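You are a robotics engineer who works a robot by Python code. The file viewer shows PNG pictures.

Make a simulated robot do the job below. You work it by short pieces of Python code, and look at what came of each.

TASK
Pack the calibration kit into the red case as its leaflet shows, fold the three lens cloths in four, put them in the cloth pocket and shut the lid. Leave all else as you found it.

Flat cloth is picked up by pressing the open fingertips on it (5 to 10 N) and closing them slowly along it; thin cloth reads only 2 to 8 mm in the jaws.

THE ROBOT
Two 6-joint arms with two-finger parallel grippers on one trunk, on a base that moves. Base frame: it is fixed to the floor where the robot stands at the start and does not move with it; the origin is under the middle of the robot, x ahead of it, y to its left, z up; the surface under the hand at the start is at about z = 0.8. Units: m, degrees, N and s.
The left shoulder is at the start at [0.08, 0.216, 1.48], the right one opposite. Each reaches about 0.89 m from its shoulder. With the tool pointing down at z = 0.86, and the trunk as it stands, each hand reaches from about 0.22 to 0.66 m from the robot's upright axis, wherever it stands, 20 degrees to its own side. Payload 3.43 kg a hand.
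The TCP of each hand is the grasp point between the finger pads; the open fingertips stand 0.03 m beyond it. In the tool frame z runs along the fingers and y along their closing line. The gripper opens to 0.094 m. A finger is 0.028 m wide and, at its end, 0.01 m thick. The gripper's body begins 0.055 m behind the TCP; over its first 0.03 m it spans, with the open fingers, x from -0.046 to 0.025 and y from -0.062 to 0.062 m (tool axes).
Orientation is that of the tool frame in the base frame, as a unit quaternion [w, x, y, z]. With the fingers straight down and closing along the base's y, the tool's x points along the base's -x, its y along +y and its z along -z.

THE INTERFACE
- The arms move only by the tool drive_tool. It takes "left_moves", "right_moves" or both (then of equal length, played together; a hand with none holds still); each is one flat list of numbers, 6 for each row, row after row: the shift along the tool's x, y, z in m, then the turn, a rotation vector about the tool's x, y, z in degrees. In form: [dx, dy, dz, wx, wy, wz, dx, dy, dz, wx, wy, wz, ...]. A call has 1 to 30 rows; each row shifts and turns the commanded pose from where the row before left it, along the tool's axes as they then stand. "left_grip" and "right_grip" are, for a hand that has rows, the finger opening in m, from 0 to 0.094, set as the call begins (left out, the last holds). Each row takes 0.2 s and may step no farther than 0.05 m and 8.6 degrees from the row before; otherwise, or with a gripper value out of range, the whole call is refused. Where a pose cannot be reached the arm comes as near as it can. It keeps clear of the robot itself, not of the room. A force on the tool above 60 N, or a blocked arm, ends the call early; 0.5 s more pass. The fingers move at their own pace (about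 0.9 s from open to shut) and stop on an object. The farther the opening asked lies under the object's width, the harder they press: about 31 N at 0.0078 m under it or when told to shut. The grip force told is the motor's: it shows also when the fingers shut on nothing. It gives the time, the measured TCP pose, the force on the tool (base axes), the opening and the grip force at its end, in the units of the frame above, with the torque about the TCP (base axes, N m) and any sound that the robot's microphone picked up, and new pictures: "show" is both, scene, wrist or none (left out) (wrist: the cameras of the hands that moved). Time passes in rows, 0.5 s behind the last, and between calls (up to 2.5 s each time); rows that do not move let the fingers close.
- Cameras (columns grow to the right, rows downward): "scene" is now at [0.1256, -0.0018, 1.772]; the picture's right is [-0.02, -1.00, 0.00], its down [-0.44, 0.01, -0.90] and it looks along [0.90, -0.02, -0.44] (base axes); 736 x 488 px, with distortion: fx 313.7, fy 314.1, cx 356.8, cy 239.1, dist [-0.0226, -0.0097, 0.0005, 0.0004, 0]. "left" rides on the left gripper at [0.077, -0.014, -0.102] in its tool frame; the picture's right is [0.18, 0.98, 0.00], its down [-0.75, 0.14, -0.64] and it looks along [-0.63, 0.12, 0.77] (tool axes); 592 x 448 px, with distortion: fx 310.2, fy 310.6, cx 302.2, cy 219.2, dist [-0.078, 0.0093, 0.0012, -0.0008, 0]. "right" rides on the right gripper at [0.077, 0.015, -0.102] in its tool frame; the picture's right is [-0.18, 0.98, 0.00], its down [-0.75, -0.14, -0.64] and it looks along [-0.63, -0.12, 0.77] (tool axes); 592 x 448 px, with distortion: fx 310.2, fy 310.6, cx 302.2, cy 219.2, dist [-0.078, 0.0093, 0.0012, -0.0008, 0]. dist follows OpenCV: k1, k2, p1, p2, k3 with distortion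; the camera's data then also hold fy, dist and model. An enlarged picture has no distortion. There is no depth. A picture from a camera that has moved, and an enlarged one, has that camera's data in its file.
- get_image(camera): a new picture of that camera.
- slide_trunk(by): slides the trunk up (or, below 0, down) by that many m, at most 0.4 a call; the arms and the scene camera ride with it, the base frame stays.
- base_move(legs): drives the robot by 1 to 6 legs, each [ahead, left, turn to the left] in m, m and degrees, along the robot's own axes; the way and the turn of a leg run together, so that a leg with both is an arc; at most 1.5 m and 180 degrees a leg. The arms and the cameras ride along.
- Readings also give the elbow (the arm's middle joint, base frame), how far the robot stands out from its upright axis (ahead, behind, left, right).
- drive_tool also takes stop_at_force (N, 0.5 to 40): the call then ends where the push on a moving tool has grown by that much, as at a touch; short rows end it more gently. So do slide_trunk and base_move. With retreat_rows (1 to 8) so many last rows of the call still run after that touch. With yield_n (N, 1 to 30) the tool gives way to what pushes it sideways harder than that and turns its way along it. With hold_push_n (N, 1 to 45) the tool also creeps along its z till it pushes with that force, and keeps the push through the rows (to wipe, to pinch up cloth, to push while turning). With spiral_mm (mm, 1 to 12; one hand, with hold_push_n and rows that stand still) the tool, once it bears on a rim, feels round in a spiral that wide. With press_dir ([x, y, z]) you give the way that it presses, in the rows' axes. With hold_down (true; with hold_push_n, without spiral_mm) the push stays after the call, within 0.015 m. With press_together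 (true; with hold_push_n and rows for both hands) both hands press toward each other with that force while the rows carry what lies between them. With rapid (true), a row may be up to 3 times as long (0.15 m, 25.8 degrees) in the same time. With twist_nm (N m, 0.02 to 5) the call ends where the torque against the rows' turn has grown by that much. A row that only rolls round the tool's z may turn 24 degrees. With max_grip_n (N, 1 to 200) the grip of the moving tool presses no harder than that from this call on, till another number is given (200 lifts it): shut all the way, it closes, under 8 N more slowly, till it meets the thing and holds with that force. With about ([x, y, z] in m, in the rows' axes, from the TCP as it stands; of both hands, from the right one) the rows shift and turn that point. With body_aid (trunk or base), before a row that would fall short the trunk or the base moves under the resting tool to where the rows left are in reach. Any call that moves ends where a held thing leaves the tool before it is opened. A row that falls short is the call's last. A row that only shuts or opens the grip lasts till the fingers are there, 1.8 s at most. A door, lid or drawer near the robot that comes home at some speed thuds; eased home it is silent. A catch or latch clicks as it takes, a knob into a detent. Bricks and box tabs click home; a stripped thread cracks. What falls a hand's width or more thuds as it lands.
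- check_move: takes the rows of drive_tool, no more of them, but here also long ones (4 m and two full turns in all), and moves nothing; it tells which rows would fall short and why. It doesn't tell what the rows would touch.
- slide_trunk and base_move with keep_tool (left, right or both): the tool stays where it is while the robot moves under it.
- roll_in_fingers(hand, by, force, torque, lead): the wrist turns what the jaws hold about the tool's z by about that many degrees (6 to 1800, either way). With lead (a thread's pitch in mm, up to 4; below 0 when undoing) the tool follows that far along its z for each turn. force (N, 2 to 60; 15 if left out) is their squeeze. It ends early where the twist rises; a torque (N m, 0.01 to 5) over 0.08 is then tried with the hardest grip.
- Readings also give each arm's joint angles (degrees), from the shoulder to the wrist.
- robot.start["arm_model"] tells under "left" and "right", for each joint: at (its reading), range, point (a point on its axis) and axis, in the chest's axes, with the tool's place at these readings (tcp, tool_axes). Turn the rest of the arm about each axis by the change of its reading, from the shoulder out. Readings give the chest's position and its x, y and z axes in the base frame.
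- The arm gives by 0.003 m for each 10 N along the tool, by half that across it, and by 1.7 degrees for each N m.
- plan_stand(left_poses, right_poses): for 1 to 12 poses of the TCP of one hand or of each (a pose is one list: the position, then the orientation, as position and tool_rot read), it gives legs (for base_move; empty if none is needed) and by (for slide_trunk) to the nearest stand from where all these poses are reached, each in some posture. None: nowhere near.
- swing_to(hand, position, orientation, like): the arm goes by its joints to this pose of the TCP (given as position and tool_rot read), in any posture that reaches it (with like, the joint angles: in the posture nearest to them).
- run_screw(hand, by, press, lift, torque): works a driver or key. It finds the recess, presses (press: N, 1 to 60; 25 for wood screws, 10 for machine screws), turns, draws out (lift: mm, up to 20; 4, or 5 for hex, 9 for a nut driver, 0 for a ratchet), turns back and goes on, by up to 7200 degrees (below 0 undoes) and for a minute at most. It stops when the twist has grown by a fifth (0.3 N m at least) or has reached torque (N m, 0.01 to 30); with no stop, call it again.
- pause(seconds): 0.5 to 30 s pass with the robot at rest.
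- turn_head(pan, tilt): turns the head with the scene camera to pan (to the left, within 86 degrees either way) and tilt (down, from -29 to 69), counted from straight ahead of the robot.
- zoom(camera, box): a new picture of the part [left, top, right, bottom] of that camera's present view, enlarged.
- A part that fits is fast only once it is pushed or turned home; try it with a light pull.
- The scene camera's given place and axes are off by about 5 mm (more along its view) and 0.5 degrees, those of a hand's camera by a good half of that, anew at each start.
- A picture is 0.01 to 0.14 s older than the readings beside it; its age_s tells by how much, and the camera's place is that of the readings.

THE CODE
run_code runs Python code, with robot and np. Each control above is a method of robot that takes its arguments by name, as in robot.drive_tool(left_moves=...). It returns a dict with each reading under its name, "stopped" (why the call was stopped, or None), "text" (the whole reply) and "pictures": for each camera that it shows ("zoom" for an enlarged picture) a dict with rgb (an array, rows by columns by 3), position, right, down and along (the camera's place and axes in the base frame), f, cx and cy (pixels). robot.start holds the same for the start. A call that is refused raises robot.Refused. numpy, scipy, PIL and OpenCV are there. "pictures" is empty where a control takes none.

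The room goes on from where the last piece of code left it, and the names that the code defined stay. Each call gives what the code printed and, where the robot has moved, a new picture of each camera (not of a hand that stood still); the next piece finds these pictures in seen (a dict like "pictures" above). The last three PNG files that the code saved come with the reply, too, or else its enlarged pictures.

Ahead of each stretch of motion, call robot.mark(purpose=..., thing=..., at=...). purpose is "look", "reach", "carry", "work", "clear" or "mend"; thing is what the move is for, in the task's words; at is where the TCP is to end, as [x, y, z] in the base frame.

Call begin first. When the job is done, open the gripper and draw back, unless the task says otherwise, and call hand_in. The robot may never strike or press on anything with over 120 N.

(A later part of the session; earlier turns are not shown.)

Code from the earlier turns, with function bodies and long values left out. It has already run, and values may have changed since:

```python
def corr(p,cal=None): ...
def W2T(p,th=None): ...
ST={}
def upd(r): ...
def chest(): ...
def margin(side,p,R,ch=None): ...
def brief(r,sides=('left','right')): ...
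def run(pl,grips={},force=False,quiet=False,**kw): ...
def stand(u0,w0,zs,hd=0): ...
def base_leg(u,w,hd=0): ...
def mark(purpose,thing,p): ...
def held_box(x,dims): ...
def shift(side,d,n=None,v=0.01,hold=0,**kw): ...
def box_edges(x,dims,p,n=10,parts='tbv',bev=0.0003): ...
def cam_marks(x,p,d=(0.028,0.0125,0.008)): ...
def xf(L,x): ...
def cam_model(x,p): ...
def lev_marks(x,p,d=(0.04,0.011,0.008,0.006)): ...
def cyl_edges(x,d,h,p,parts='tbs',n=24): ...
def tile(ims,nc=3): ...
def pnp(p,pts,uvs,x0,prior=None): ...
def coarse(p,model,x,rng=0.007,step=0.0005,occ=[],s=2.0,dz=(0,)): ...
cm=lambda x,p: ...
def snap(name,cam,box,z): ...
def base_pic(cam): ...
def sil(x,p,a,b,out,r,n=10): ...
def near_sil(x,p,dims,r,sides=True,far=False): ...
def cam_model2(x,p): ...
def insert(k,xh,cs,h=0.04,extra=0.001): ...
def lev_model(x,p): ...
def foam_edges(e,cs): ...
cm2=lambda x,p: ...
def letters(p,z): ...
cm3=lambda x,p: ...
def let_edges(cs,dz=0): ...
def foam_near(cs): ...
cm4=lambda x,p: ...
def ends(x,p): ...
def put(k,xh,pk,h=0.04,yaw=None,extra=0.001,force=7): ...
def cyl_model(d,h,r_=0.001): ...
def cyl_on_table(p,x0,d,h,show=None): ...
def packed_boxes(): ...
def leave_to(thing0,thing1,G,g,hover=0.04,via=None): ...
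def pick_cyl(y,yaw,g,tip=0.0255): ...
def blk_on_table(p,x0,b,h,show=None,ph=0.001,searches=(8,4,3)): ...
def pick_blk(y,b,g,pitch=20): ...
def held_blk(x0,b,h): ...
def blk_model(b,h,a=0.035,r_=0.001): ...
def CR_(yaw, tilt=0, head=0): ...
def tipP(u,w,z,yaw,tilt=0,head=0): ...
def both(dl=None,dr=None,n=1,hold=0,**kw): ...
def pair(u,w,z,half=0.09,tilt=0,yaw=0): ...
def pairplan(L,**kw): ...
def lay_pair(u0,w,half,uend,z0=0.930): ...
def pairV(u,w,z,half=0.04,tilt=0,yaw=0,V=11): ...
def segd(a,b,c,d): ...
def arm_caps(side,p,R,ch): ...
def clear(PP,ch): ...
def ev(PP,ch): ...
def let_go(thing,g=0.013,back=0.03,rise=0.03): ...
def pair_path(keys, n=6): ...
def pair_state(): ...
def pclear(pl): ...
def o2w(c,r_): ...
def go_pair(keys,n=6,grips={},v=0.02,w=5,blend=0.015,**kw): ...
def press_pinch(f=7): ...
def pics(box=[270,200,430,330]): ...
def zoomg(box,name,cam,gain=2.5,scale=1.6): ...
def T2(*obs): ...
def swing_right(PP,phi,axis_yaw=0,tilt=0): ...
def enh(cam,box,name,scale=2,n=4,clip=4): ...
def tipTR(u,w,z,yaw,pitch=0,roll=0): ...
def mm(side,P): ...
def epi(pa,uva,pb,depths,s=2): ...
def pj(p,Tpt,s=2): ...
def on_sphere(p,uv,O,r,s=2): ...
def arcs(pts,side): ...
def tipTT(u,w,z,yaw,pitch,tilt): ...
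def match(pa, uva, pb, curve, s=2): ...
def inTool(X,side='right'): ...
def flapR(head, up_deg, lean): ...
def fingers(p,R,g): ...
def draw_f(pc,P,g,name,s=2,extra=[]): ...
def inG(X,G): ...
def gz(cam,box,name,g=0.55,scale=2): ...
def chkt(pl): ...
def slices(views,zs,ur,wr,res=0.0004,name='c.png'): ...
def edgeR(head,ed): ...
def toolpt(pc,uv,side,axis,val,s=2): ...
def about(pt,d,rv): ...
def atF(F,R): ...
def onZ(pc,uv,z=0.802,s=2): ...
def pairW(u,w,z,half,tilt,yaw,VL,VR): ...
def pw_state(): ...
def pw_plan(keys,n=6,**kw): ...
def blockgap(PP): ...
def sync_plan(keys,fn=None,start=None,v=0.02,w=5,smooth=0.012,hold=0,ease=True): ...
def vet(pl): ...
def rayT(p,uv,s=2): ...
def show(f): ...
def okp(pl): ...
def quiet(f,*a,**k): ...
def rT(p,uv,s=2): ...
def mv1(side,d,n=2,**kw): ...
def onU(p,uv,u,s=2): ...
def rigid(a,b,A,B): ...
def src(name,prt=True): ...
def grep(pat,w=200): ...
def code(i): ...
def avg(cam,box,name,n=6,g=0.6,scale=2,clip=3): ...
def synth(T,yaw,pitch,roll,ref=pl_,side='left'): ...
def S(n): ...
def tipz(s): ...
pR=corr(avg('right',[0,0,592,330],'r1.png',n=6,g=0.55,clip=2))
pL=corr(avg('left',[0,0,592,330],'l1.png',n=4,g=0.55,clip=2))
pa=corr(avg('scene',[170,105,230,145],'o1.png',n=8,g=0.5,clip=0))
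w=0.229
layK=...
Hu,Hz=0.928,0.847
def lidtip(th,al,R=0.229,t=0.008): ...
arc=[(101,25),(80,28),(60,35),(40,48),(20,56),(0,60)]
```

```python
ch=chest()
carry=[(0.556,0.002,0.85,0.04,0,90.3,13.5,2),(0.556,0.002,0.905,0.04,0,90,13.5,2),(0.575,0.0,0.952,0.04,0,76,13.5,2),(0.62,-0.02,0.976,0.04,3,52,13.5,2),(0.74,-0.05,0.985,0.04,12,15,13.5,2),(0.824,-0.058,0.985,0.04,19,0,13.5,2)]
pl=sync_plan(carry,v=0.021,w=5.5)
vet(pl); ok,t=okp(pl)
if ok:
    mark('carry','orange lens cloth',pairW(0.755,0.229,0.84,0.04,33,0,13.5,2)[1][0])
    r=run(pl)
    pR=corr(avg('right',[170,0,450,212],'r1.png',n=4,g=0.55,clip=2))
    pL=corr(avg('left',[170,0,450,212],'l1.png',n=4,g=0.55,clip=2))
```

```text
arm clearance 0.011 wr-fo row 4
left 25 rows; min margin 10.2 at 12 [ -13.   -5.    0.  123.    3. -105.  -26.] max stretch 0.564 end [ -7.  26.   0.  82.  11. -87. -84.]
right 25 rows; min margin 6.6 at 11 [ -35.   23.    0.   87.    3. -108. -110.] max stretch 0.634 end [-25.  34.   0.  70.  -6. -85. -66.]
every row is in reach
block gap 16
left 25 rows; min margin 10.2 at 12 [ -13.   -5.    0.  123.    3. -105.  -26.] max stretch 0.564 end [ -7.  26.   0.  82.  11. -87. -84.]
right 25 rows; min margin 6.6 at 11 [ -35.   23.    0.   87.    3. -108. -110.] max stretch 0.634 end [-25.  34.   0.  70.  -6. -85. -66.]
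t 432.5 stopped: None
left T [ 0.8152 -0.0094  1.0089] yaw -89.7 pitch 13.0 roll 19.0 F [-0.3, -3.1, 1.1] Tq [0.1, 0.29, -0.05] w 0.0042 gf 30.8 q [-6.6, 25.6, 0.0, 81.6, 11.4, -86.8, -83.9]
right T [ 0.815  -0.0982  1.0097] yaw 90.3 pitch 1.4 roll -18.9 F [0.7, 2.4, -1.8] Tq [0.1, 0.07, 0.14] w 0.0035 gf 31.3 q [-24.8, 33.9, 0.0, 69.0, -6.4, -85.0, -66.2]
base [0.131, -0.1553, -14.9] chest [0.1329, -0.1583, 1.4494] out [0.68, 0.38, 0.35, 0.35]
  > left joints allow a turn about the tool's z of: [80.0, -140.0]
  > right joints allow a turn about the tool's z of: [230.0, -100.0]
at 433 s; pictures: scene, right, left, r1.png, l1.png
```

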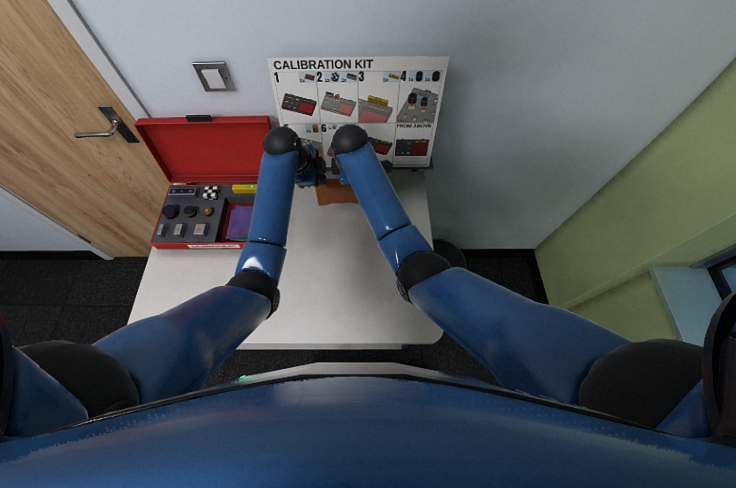

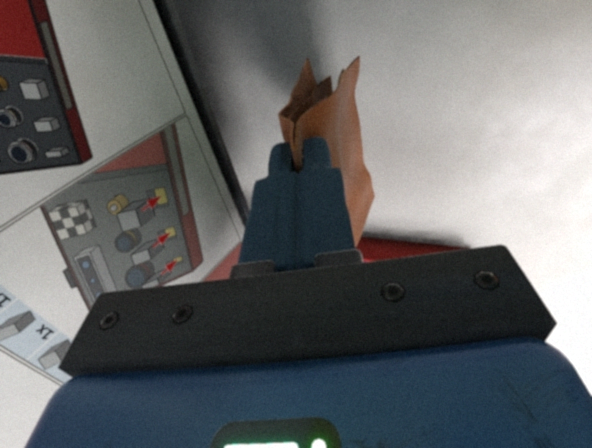

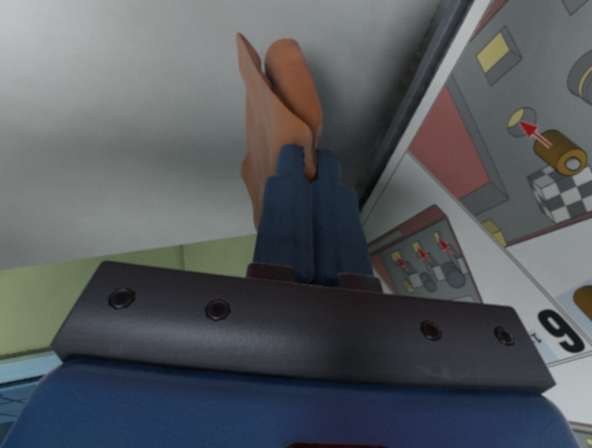

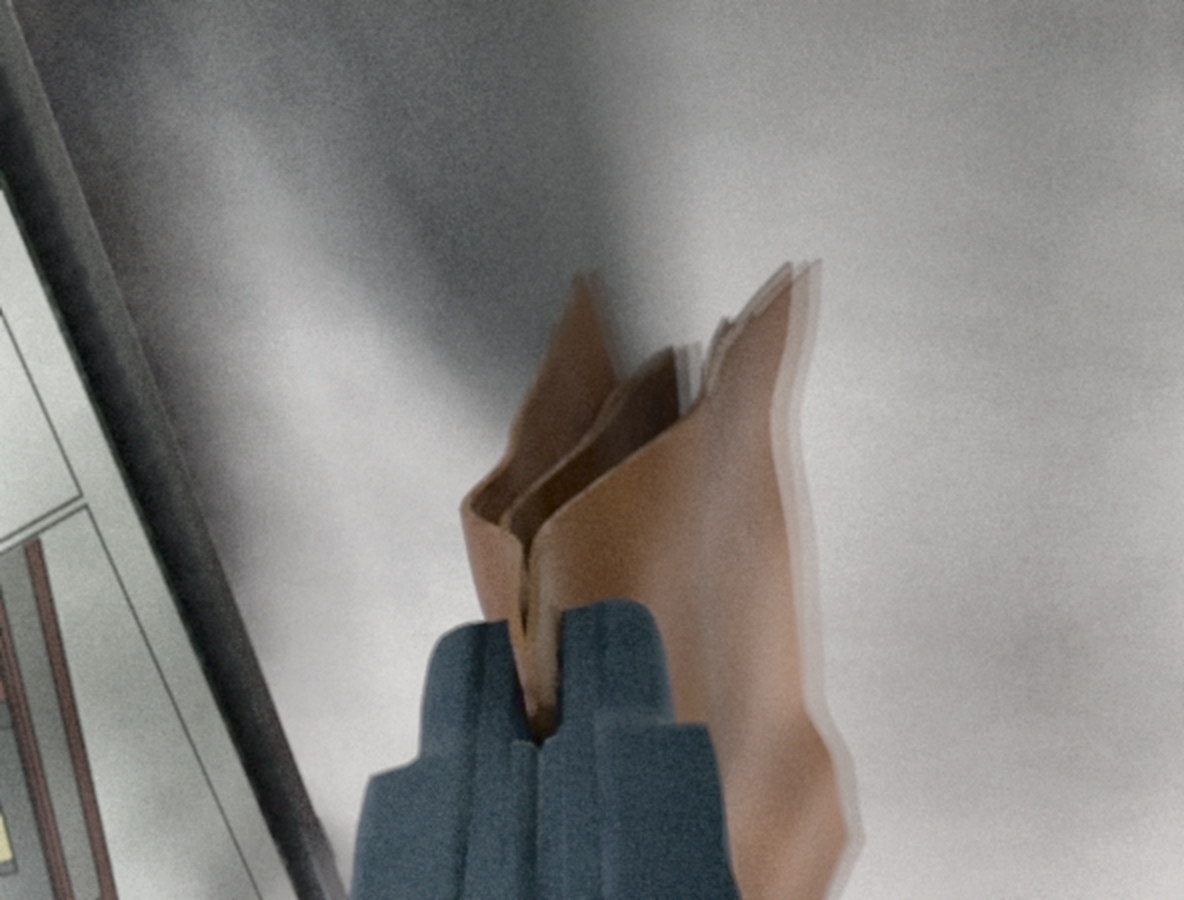

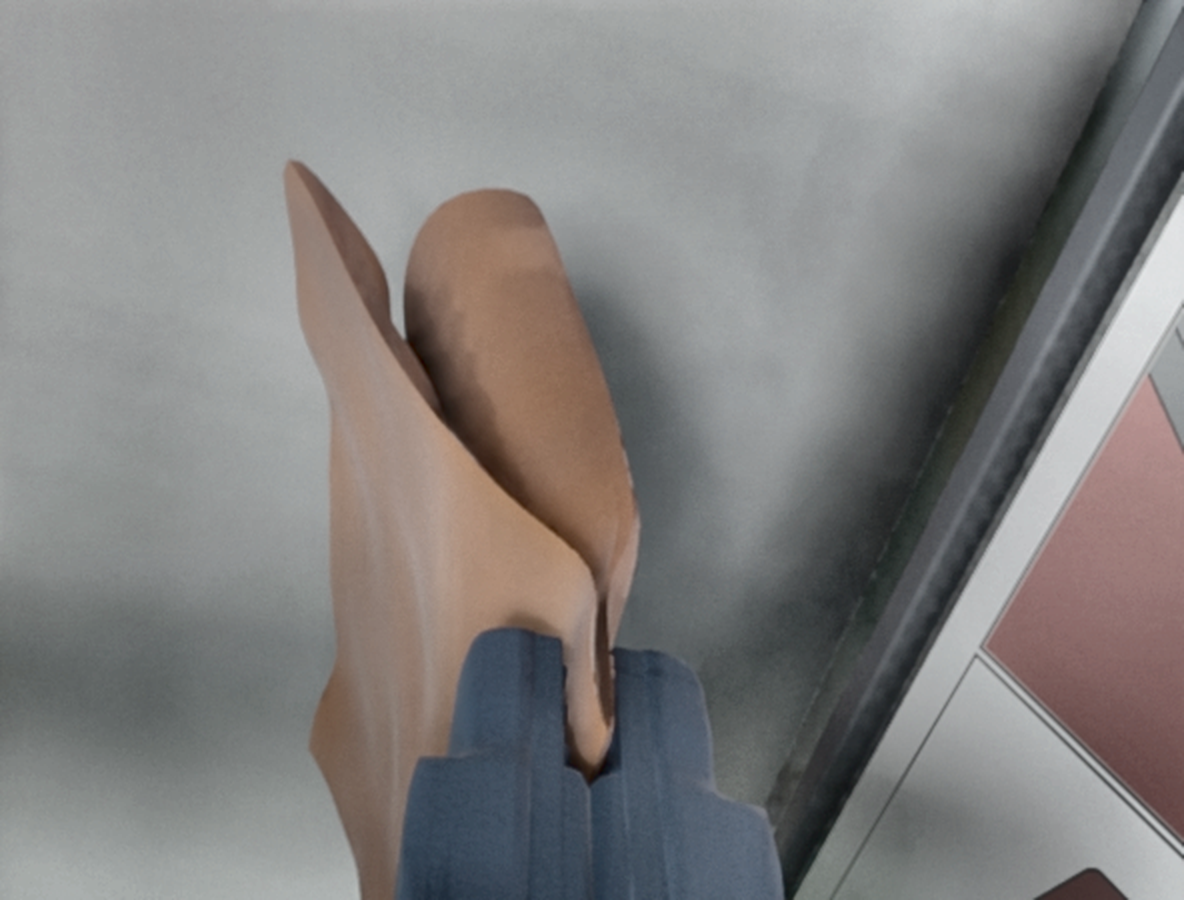

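```python
leg=base_leg(0.177,0.171,0); print(leg)
mark('carry','orange lens cloth',pairW(0.755,0.229,0.84,0.04,33,0,13.5,2)[1][0])
r=upd(robot.base_move(legs=[leg])); brief(r)
ch=chest(); print(W2T(ch[0]),np.round(pw_state(),4))
ps=corr(avg('scene',[255,105,435,255],'o1.png',n=4,g=0.55,clip=0))
pR=corr(avg('right',[0,0,592,448],'r1.png',n=1,g=0.55,clip=0))
pL=corr(avg('left',[0,0,592,448],'l1.png',n=1,g=0.55,clip=0))
```

```text
[0.008063634726048612, 0.2900996368802208, 0.003347077780944119]
t 435.6 stopped: None
left T [0.824  0.2807 1.0089] yaw -89.6 pitch 13.0 roll 19.0 F [1.1, -1.6, -0.3] Tq [-0.11, 0.29, -0.17] w 0.0042 gf 30.5 q [-6.6, 25.6, 0.0, 81.6, 11.3, -86.8, -83.9]
right T [0.8236 0.192  1.0094] yaw 90.4 pitch 1.3 roll -18.9 F [1.5, 1.9, -1.5] Tq [0.08, 0.12, 0.03] w 0.0035 gf 31.3 q [-24.8, 33.8, 0.0, 69.1, -6.4, -85.0, -66.3]
base [0.2154, 0.1183, -14.9] chest [0.2159, 0.1206, 1.4493] out [0.68, 0.37, 0.35, 0.32]
[0.1779 0.1717 1.4493] [ 0.8334  0.2332  0.9812  0.0404 18.9939 -0.2036 13.5663  1.6055]
at 436 s; pictures: scene, right, left, o1.png, r1.png, l1.png
```

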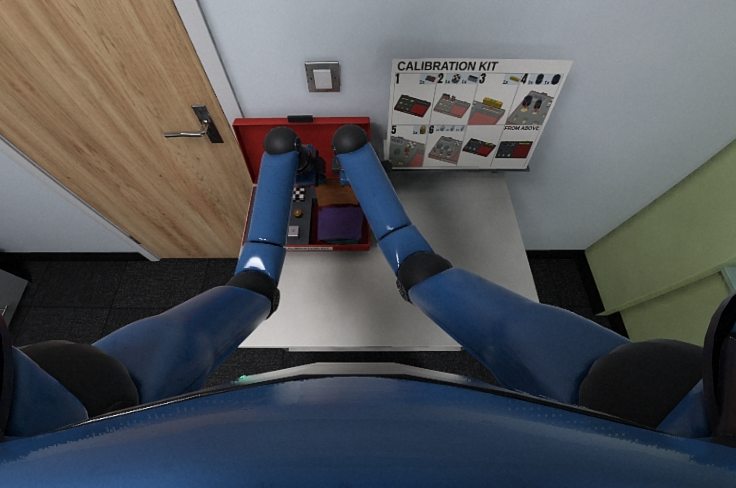

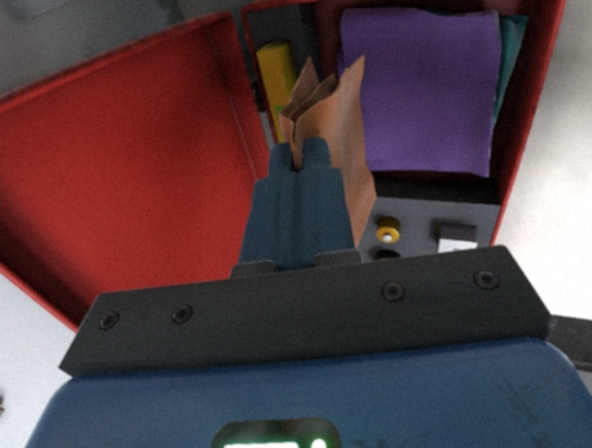

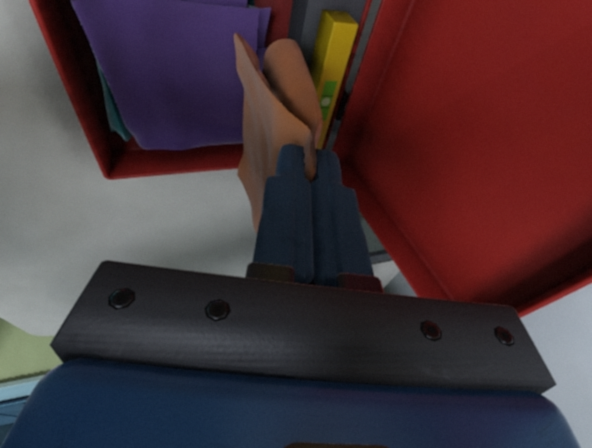

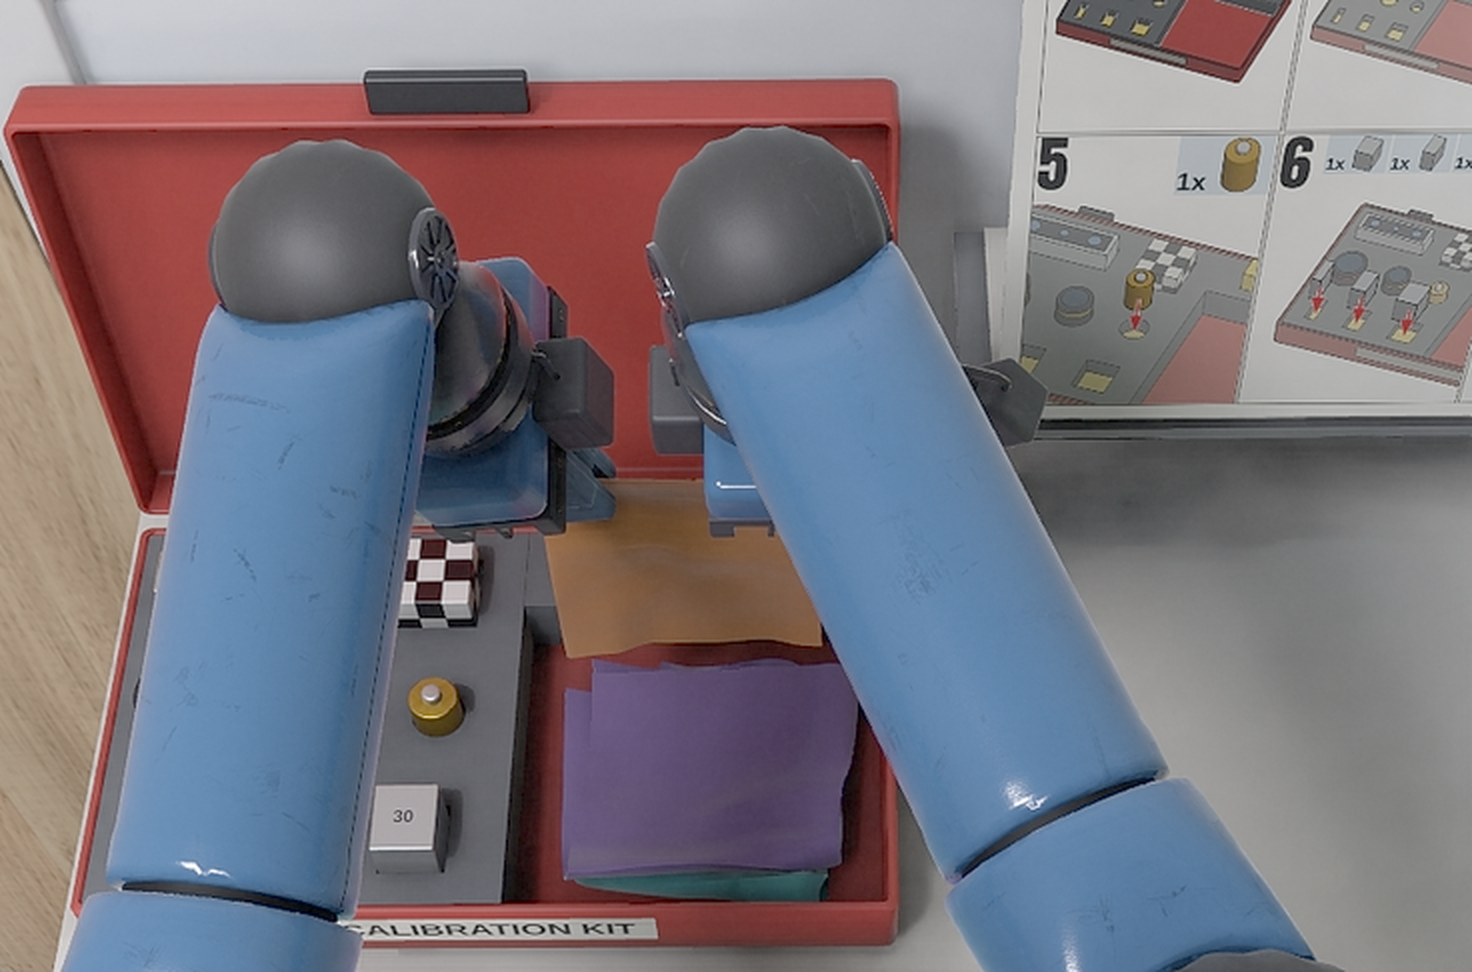

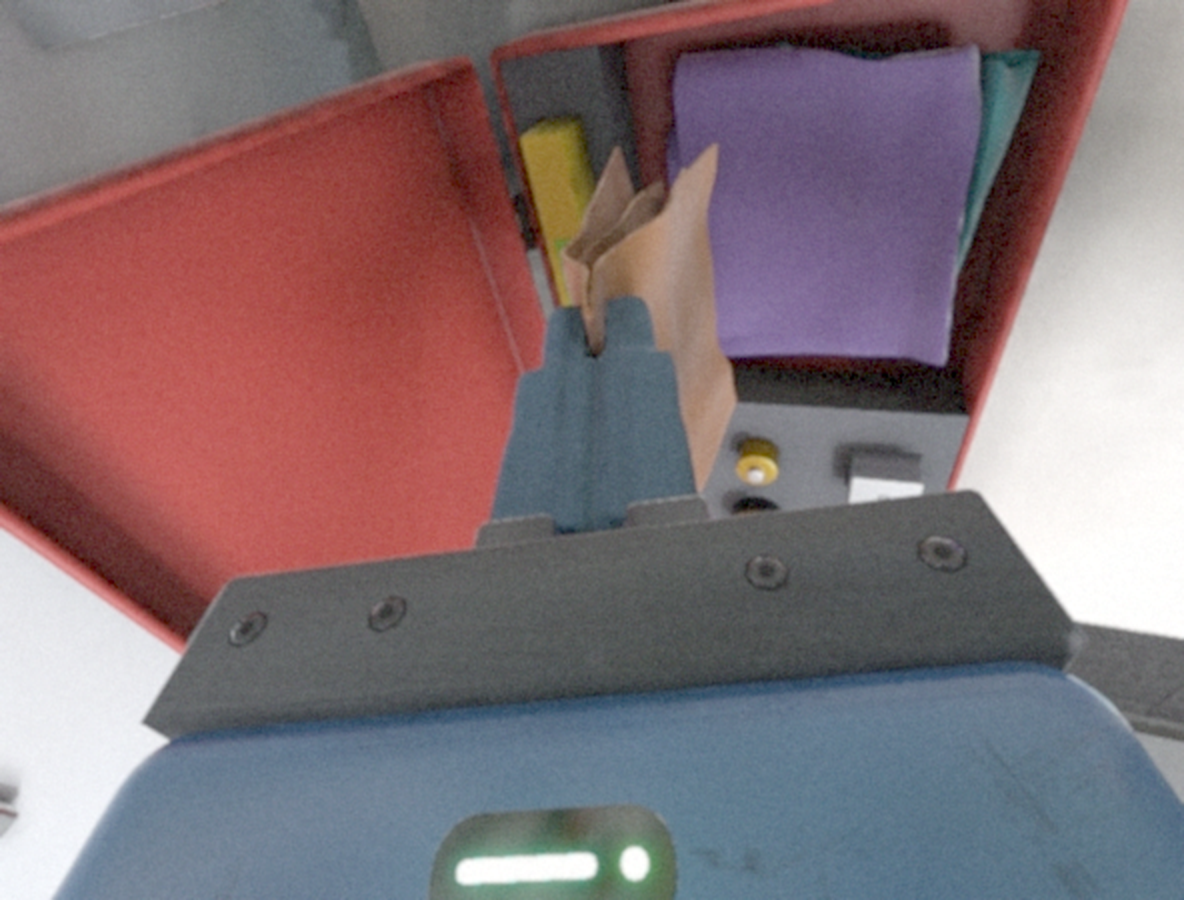

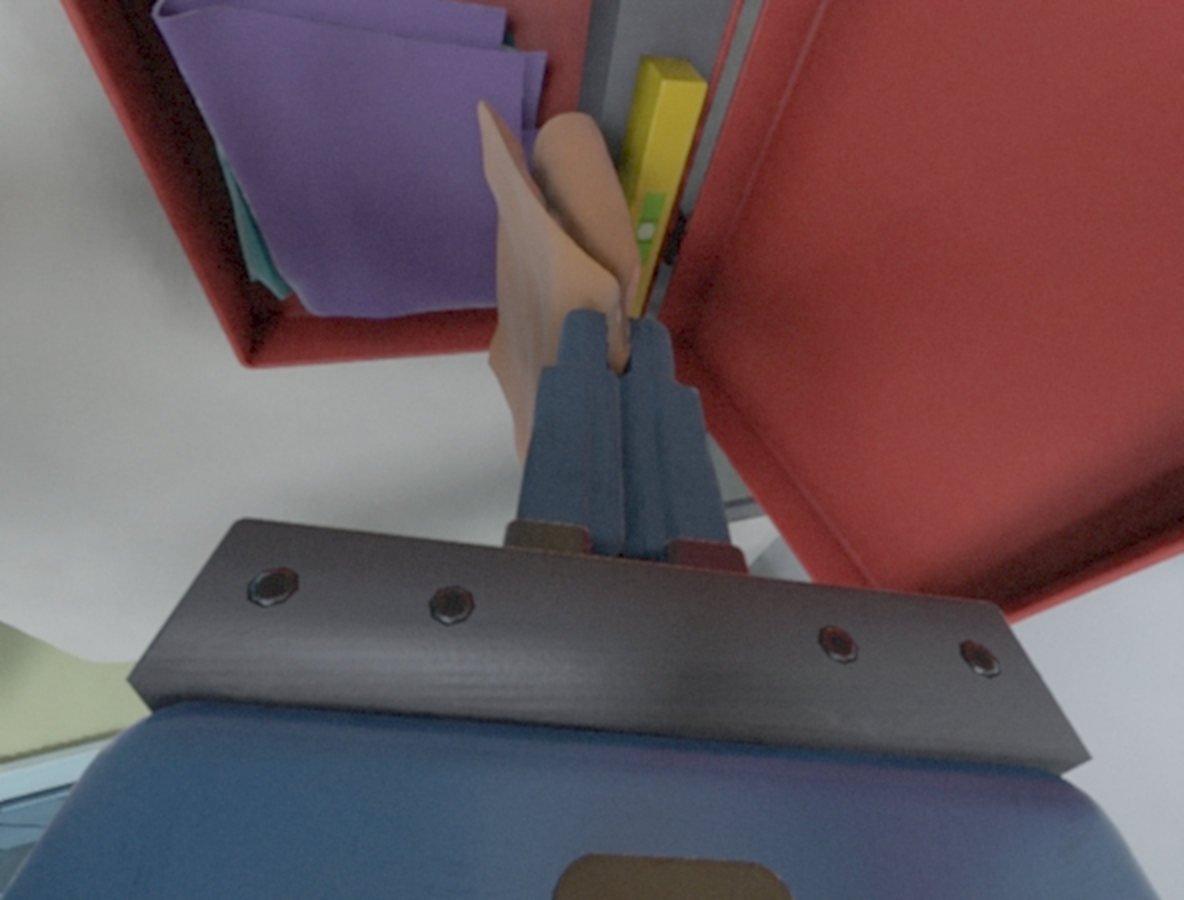

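```python
print('case near right top corner',T2((ps,(893,908),2),(pL,(246,364),2)))
print('foam corner near',T2((ps,(503,903),2),(pR,(968,413),2)))
print('level top far-left/near-left',T2((pL,(706,82),2),(pL,(706,82),2)) if 0 else onZ(pL,(668,80),0.865))
print('hem near-left',T2((ps,(568,656),2),(pL,(482,102),2)),'near-right',T2((ps,(822,646),2),(pR,(717,144),2)))
print('purple NL',T2((ps,(563,878),2),(pR,(947,364),2)),T2((ps,(563,878),2),(pL,(155,12),2)))
print('purple FL',T2((ps,(592,660),2),(pL,(545,53),2)),'purple NR',T2((ps,(842,862),2),(pR,(975,48),2)))
print('tab',T2((pa,(395,287),2),(ps,(365,78),2)),T2((pa,(972,283),2),(ps,(526,77),2)),T2((pa,(1022,405),2),(ps,(528,112),2)))
```

```text
case near right top corner (array([0.7004, 0.1376, 0.838 ]), array([1.6, 1.6]))
foam corner near (array([0.7048, 0.3206, 0.8395]), array([0.1, 0.1]))
level top far-left/near-left [0.8875 0.2992 0.865 ]
hem near-left (array([0.8166, 0.2922, 0.8786]), array([1.2, 1.2])) near-right (array([0.8195, 0.1698, 0.8836]), array([0.3, 0.3]))
purple NL (array([0.7195, 0.2934, 0.8361]), array([0.1, 0.1])) (array([0.7198, 0.2942, 0.8349]), array([0.7, 0.7]))
purple FL (array([0.8515, 0.2884, 0.8226]), array([1.3, 1.3])) purple NR (array([0.7353, 0.1616, 0.8222]), array([1.3, 1.3]))
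tab (array([0.9715, 0.3623, 1.0871]), array([0.7, 0.7])) (array([0.9713, 0.2938, 1.0872]), array([0.7, 0.7])) (array([0.9709, 0.2953, 1.0693]), array([0.4, 0.4]))
at 436 s; pictures: none, as the robot has not moved
```

```python
w=0.237;hf=0.0403;V=(13.5,2)
k=[(0.862,w,0.972,hf,22,0,*V),(0.874,w,0.95,hf,23,0,*V),(0.868,w,0.930,hf,23,0,*V),(0.864,w,0.919,hf,23,0,*V),(0.836,w,0.910,hf,24,0,*V),(0.797,w,0.894,hf,27,0,*V),(0.768,w,0.868,hf,31,0,*V),(0.755,w,0.851,hf,33,0,*V)]
pl=sync_plan(k,v=0.012,w=4,smooth=0.006); vet(pl); ok,t=okp(pl)
if ok:
    r=run(pl); print(np.round(pw_state(),4))
    ps=corr(avg('scene',[275,165,405,255],'o1.png',n=4,g=0.55,clip=2))
    pR=corr(avg('right',[90,20,450,292],'r1.png',n=4,g=0.55,clip=2))
    pL=corr(avg('left',[170,20,530,292],'l1.png',n=4,g=0.55,clip=2))
```

```text
arm clearance 0.031 wr-wr row 0
left 20 rows; min margin 29.4 at 0 [ -7.  26.   0.  80.  11. -86. -85.] max stretch 0.608 end [ -8.   4.   0.  84.  11. -54. -89.]
right 20 rows; min margin 31.7 at 0 [-25.  34.   0.  68.  -7. -83. -66.] max stretch 0.645 end [-32.  14.   0.  72. -18. -58. -53.]
every row is in reach
block gap 17
left 20 rows; min margin 29.4 at 0 [ -7.  26.   0.  80.  11. -86. -85.] max stretch 0.608 end [ -8.   4.   0.  84.  11. -54. -89.]
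right 20 rows; min margin 31.7 at 0 [-25.  34.   0.  68.  -7. -83. -66.] max stretch 0.645 end [-32.  14.   0.  72. -18. -58. -53.]
t 440.3 stopped: None
left T [0.739  0.2828 0.8751] yaw -89.8 pitch 11.5 roll 32.9 F [1.0, -0.7, 0.8] Tq [0.17, 0.38, -0.26] w 0.004 gf 30.3 q [-8.4, 3.7, 0.0, 84.3, 11.1, -54.1, -89.3]
right T [0.7386 0.1944 0.8765] yaw 89.9 pitch 1.7 roll -32.9 F [2.8, -0.5, -0.1] Tq [0.05, 0.6, 0.2] w 0.0035 gf 31.2 q [-32.2, 13.8, 0.0, 72.5, -17.9, -57.9, -52.6]
base [0.2154, 0.118, -15.0] chest [0.2155, 0.1195, 1.4494] out [0.59, 0.37, 0.35, 0.32]
  > left joints allow a turn about the tool's z of: [80.0, -140.0]
  > right joints allow a turn about the tool's z of: [220.0, -120.0]
[ 0.7549  0.2356  0.851   0.0401 32.9349  0.0513 13.7137  1.9481]
at 440 s; pictures: scene, right, left, o1.png, r1.png, l1.png
```

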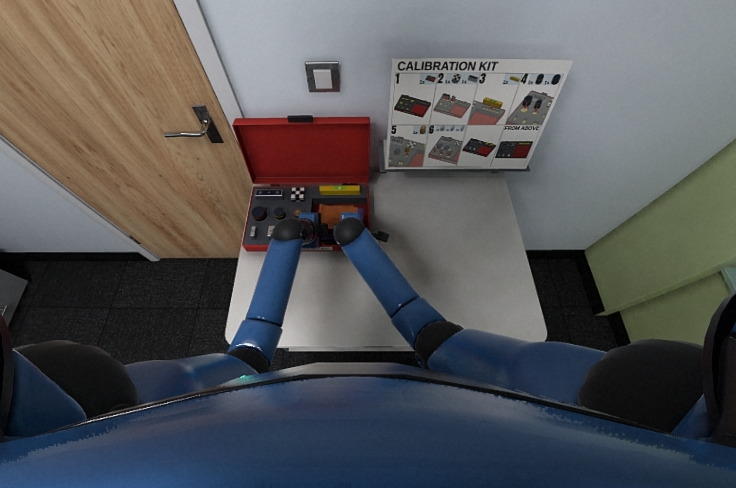

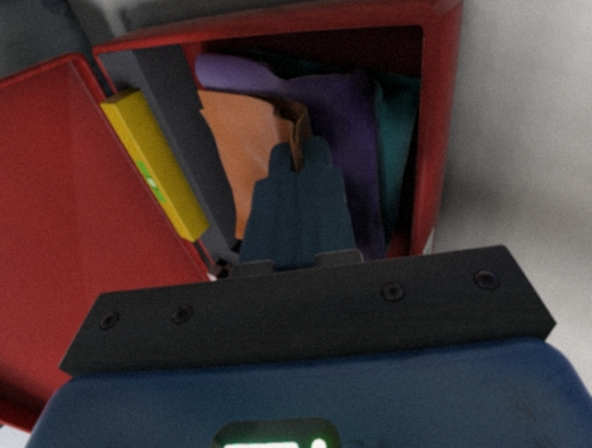

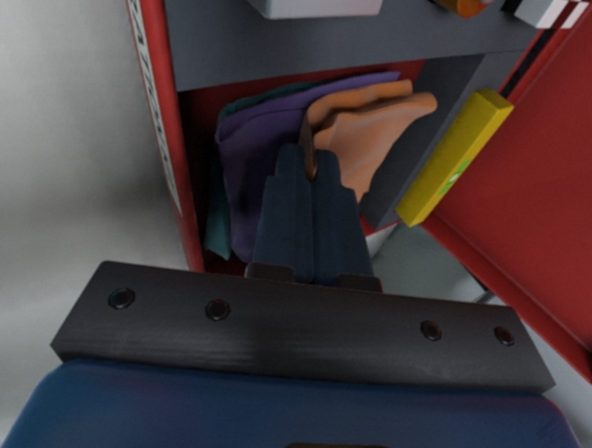

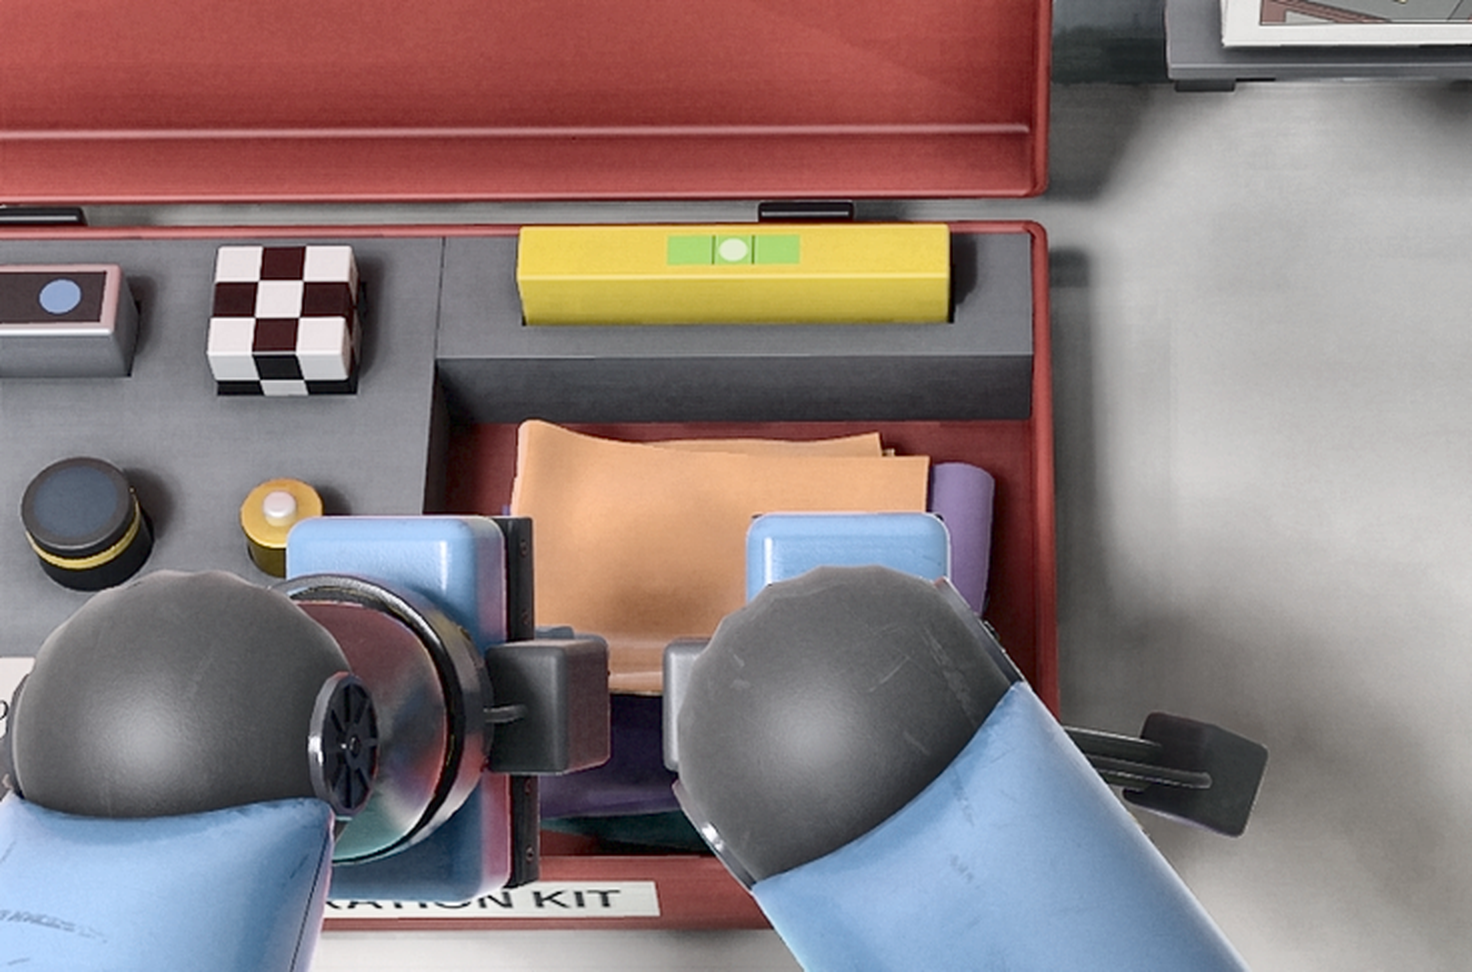

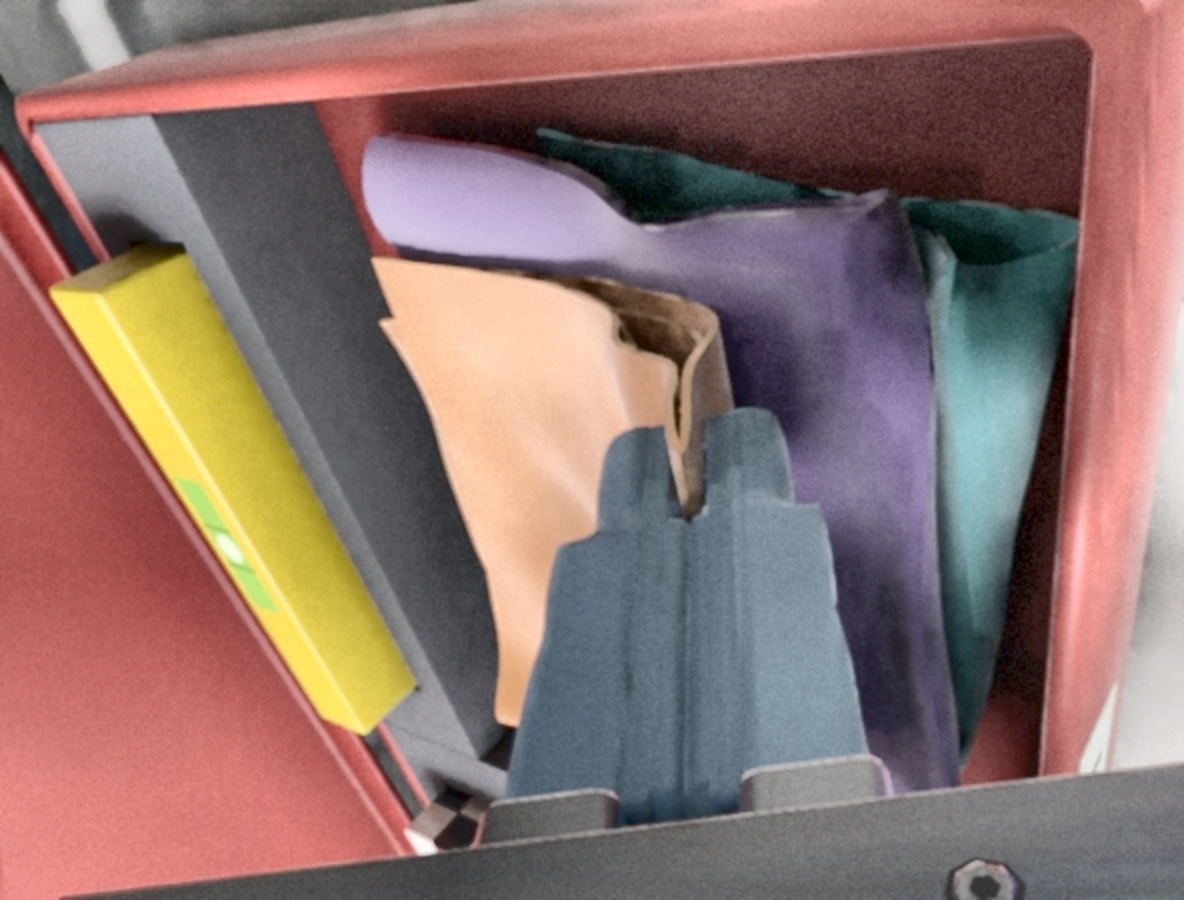

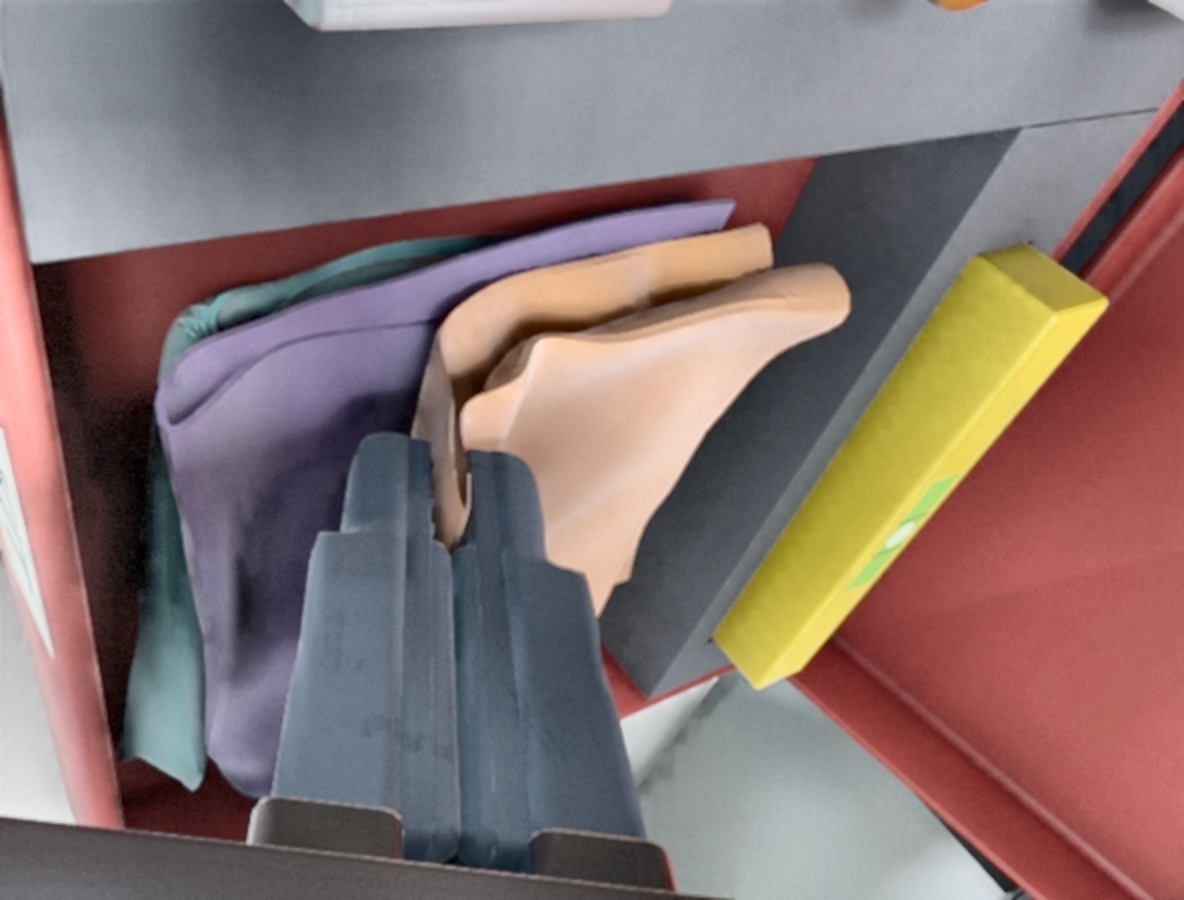

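```python
w=0.2356
pl=sync_plan([(0.752,w,0.843,0.0401,34,0,*V)],v=0.005,w=2)
r=run(pl,quiet=True); print(ST['left_ft_force'],ST['right_ft_force'])
keys=[(0.728,w,0.868,0.042,34,0,*V),(0.712,w,0.902,0.045,30,0,*V)]
pl=sync_plan(keys,v=0.013,w=4,smooth=0.005); ok,t=okp(pl); print(t)
if ok:
    mark('clear','orange lens cloth',pairW(*keys[-1])[1][0])
    both([0,0,0],[0,0,0],n=1,left_grip=0.014,right_grip=0.014)
    pl=sync_plan(keys,v=0.013,w=4,smooth=0.005)
    r=run(pl)
    ps=corr(avg('scene',[275,165,405,255],'o1.png',n=4,g=0.55,clip=2))
    pR=corr(avg('right',[90,0,450,272],'r1.png',n=4,g=0.55,clip=2))
    pL=corr(avg('left',[170,0,530,272],'l1.png',n=4,g=0.55,clip=2))
```

```text
left 3 rows; min margin 61.8 at 0 [ -9.   4.   0.  84.  11. -53. -89.] max stretch 0.558 end [ -9.   3.   0.  83.  11. -51. -90.]
right 3 rows; min margin 58.2 at 0 [-32.  14.   0.  72. -18. -57. -52.] max stretch 0.596 end [-33.  13.   0.  71. -19. -55. -51.]
[0.4, -1.0, 1.0] [2.9, -0.9, 0.5]
every row is in reach
left 7 rows; min margin 45.9 at 6 [ -8.  -2.   0. 101.  10. -68. -86.] max stretch 0.553 end [ -8.  -2.   0. 101.  10. -68. -86.]
right 7 rows; min margin 42.7 at 6 [-34.   8.   0.  90. -15. -72. -55.] max stretch 0.591 end [-34.   8.   0.  90. -15. -72. -55.]
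t 444.1 stopped: None
left T [0.6971 0.2885 0.9279] yaw -90.1 pitch 11.9 roll 30.0 F [0.0, -0.5, 1.0] Tq [0.14, 0.11, -0.22] w 0.0141 gf 0.0 q [-8.1, -2.1, 0.0, 101.3, 10.4, -68.2, -86.9]
right T [0.6964 0.1897 0.928 ] yaw 89.8 pitch 2.0 roll -30.0 F [1.5, 0.2, -2.0] Tq [0.06, 0.41, -0.01] w 0.0134 gf 0.0 q [-34.0, 7.8, 0.0, 90.6, -15.0, -72.2, -55.2]
base [0.2154, 0.118, -15.0] chest [0.2156, 0.1196, 1.4494] out [0.55, 0.37, 0.35, 0.32]
  > left joints allow a turn about the tool's z of: [80.0, -150.0]
  > right joints allow a turn about the tool's z of: [220.0, -110.0]
at 444 s; pictures: scene, right, left, o1.png, r1.png, l1.png
```

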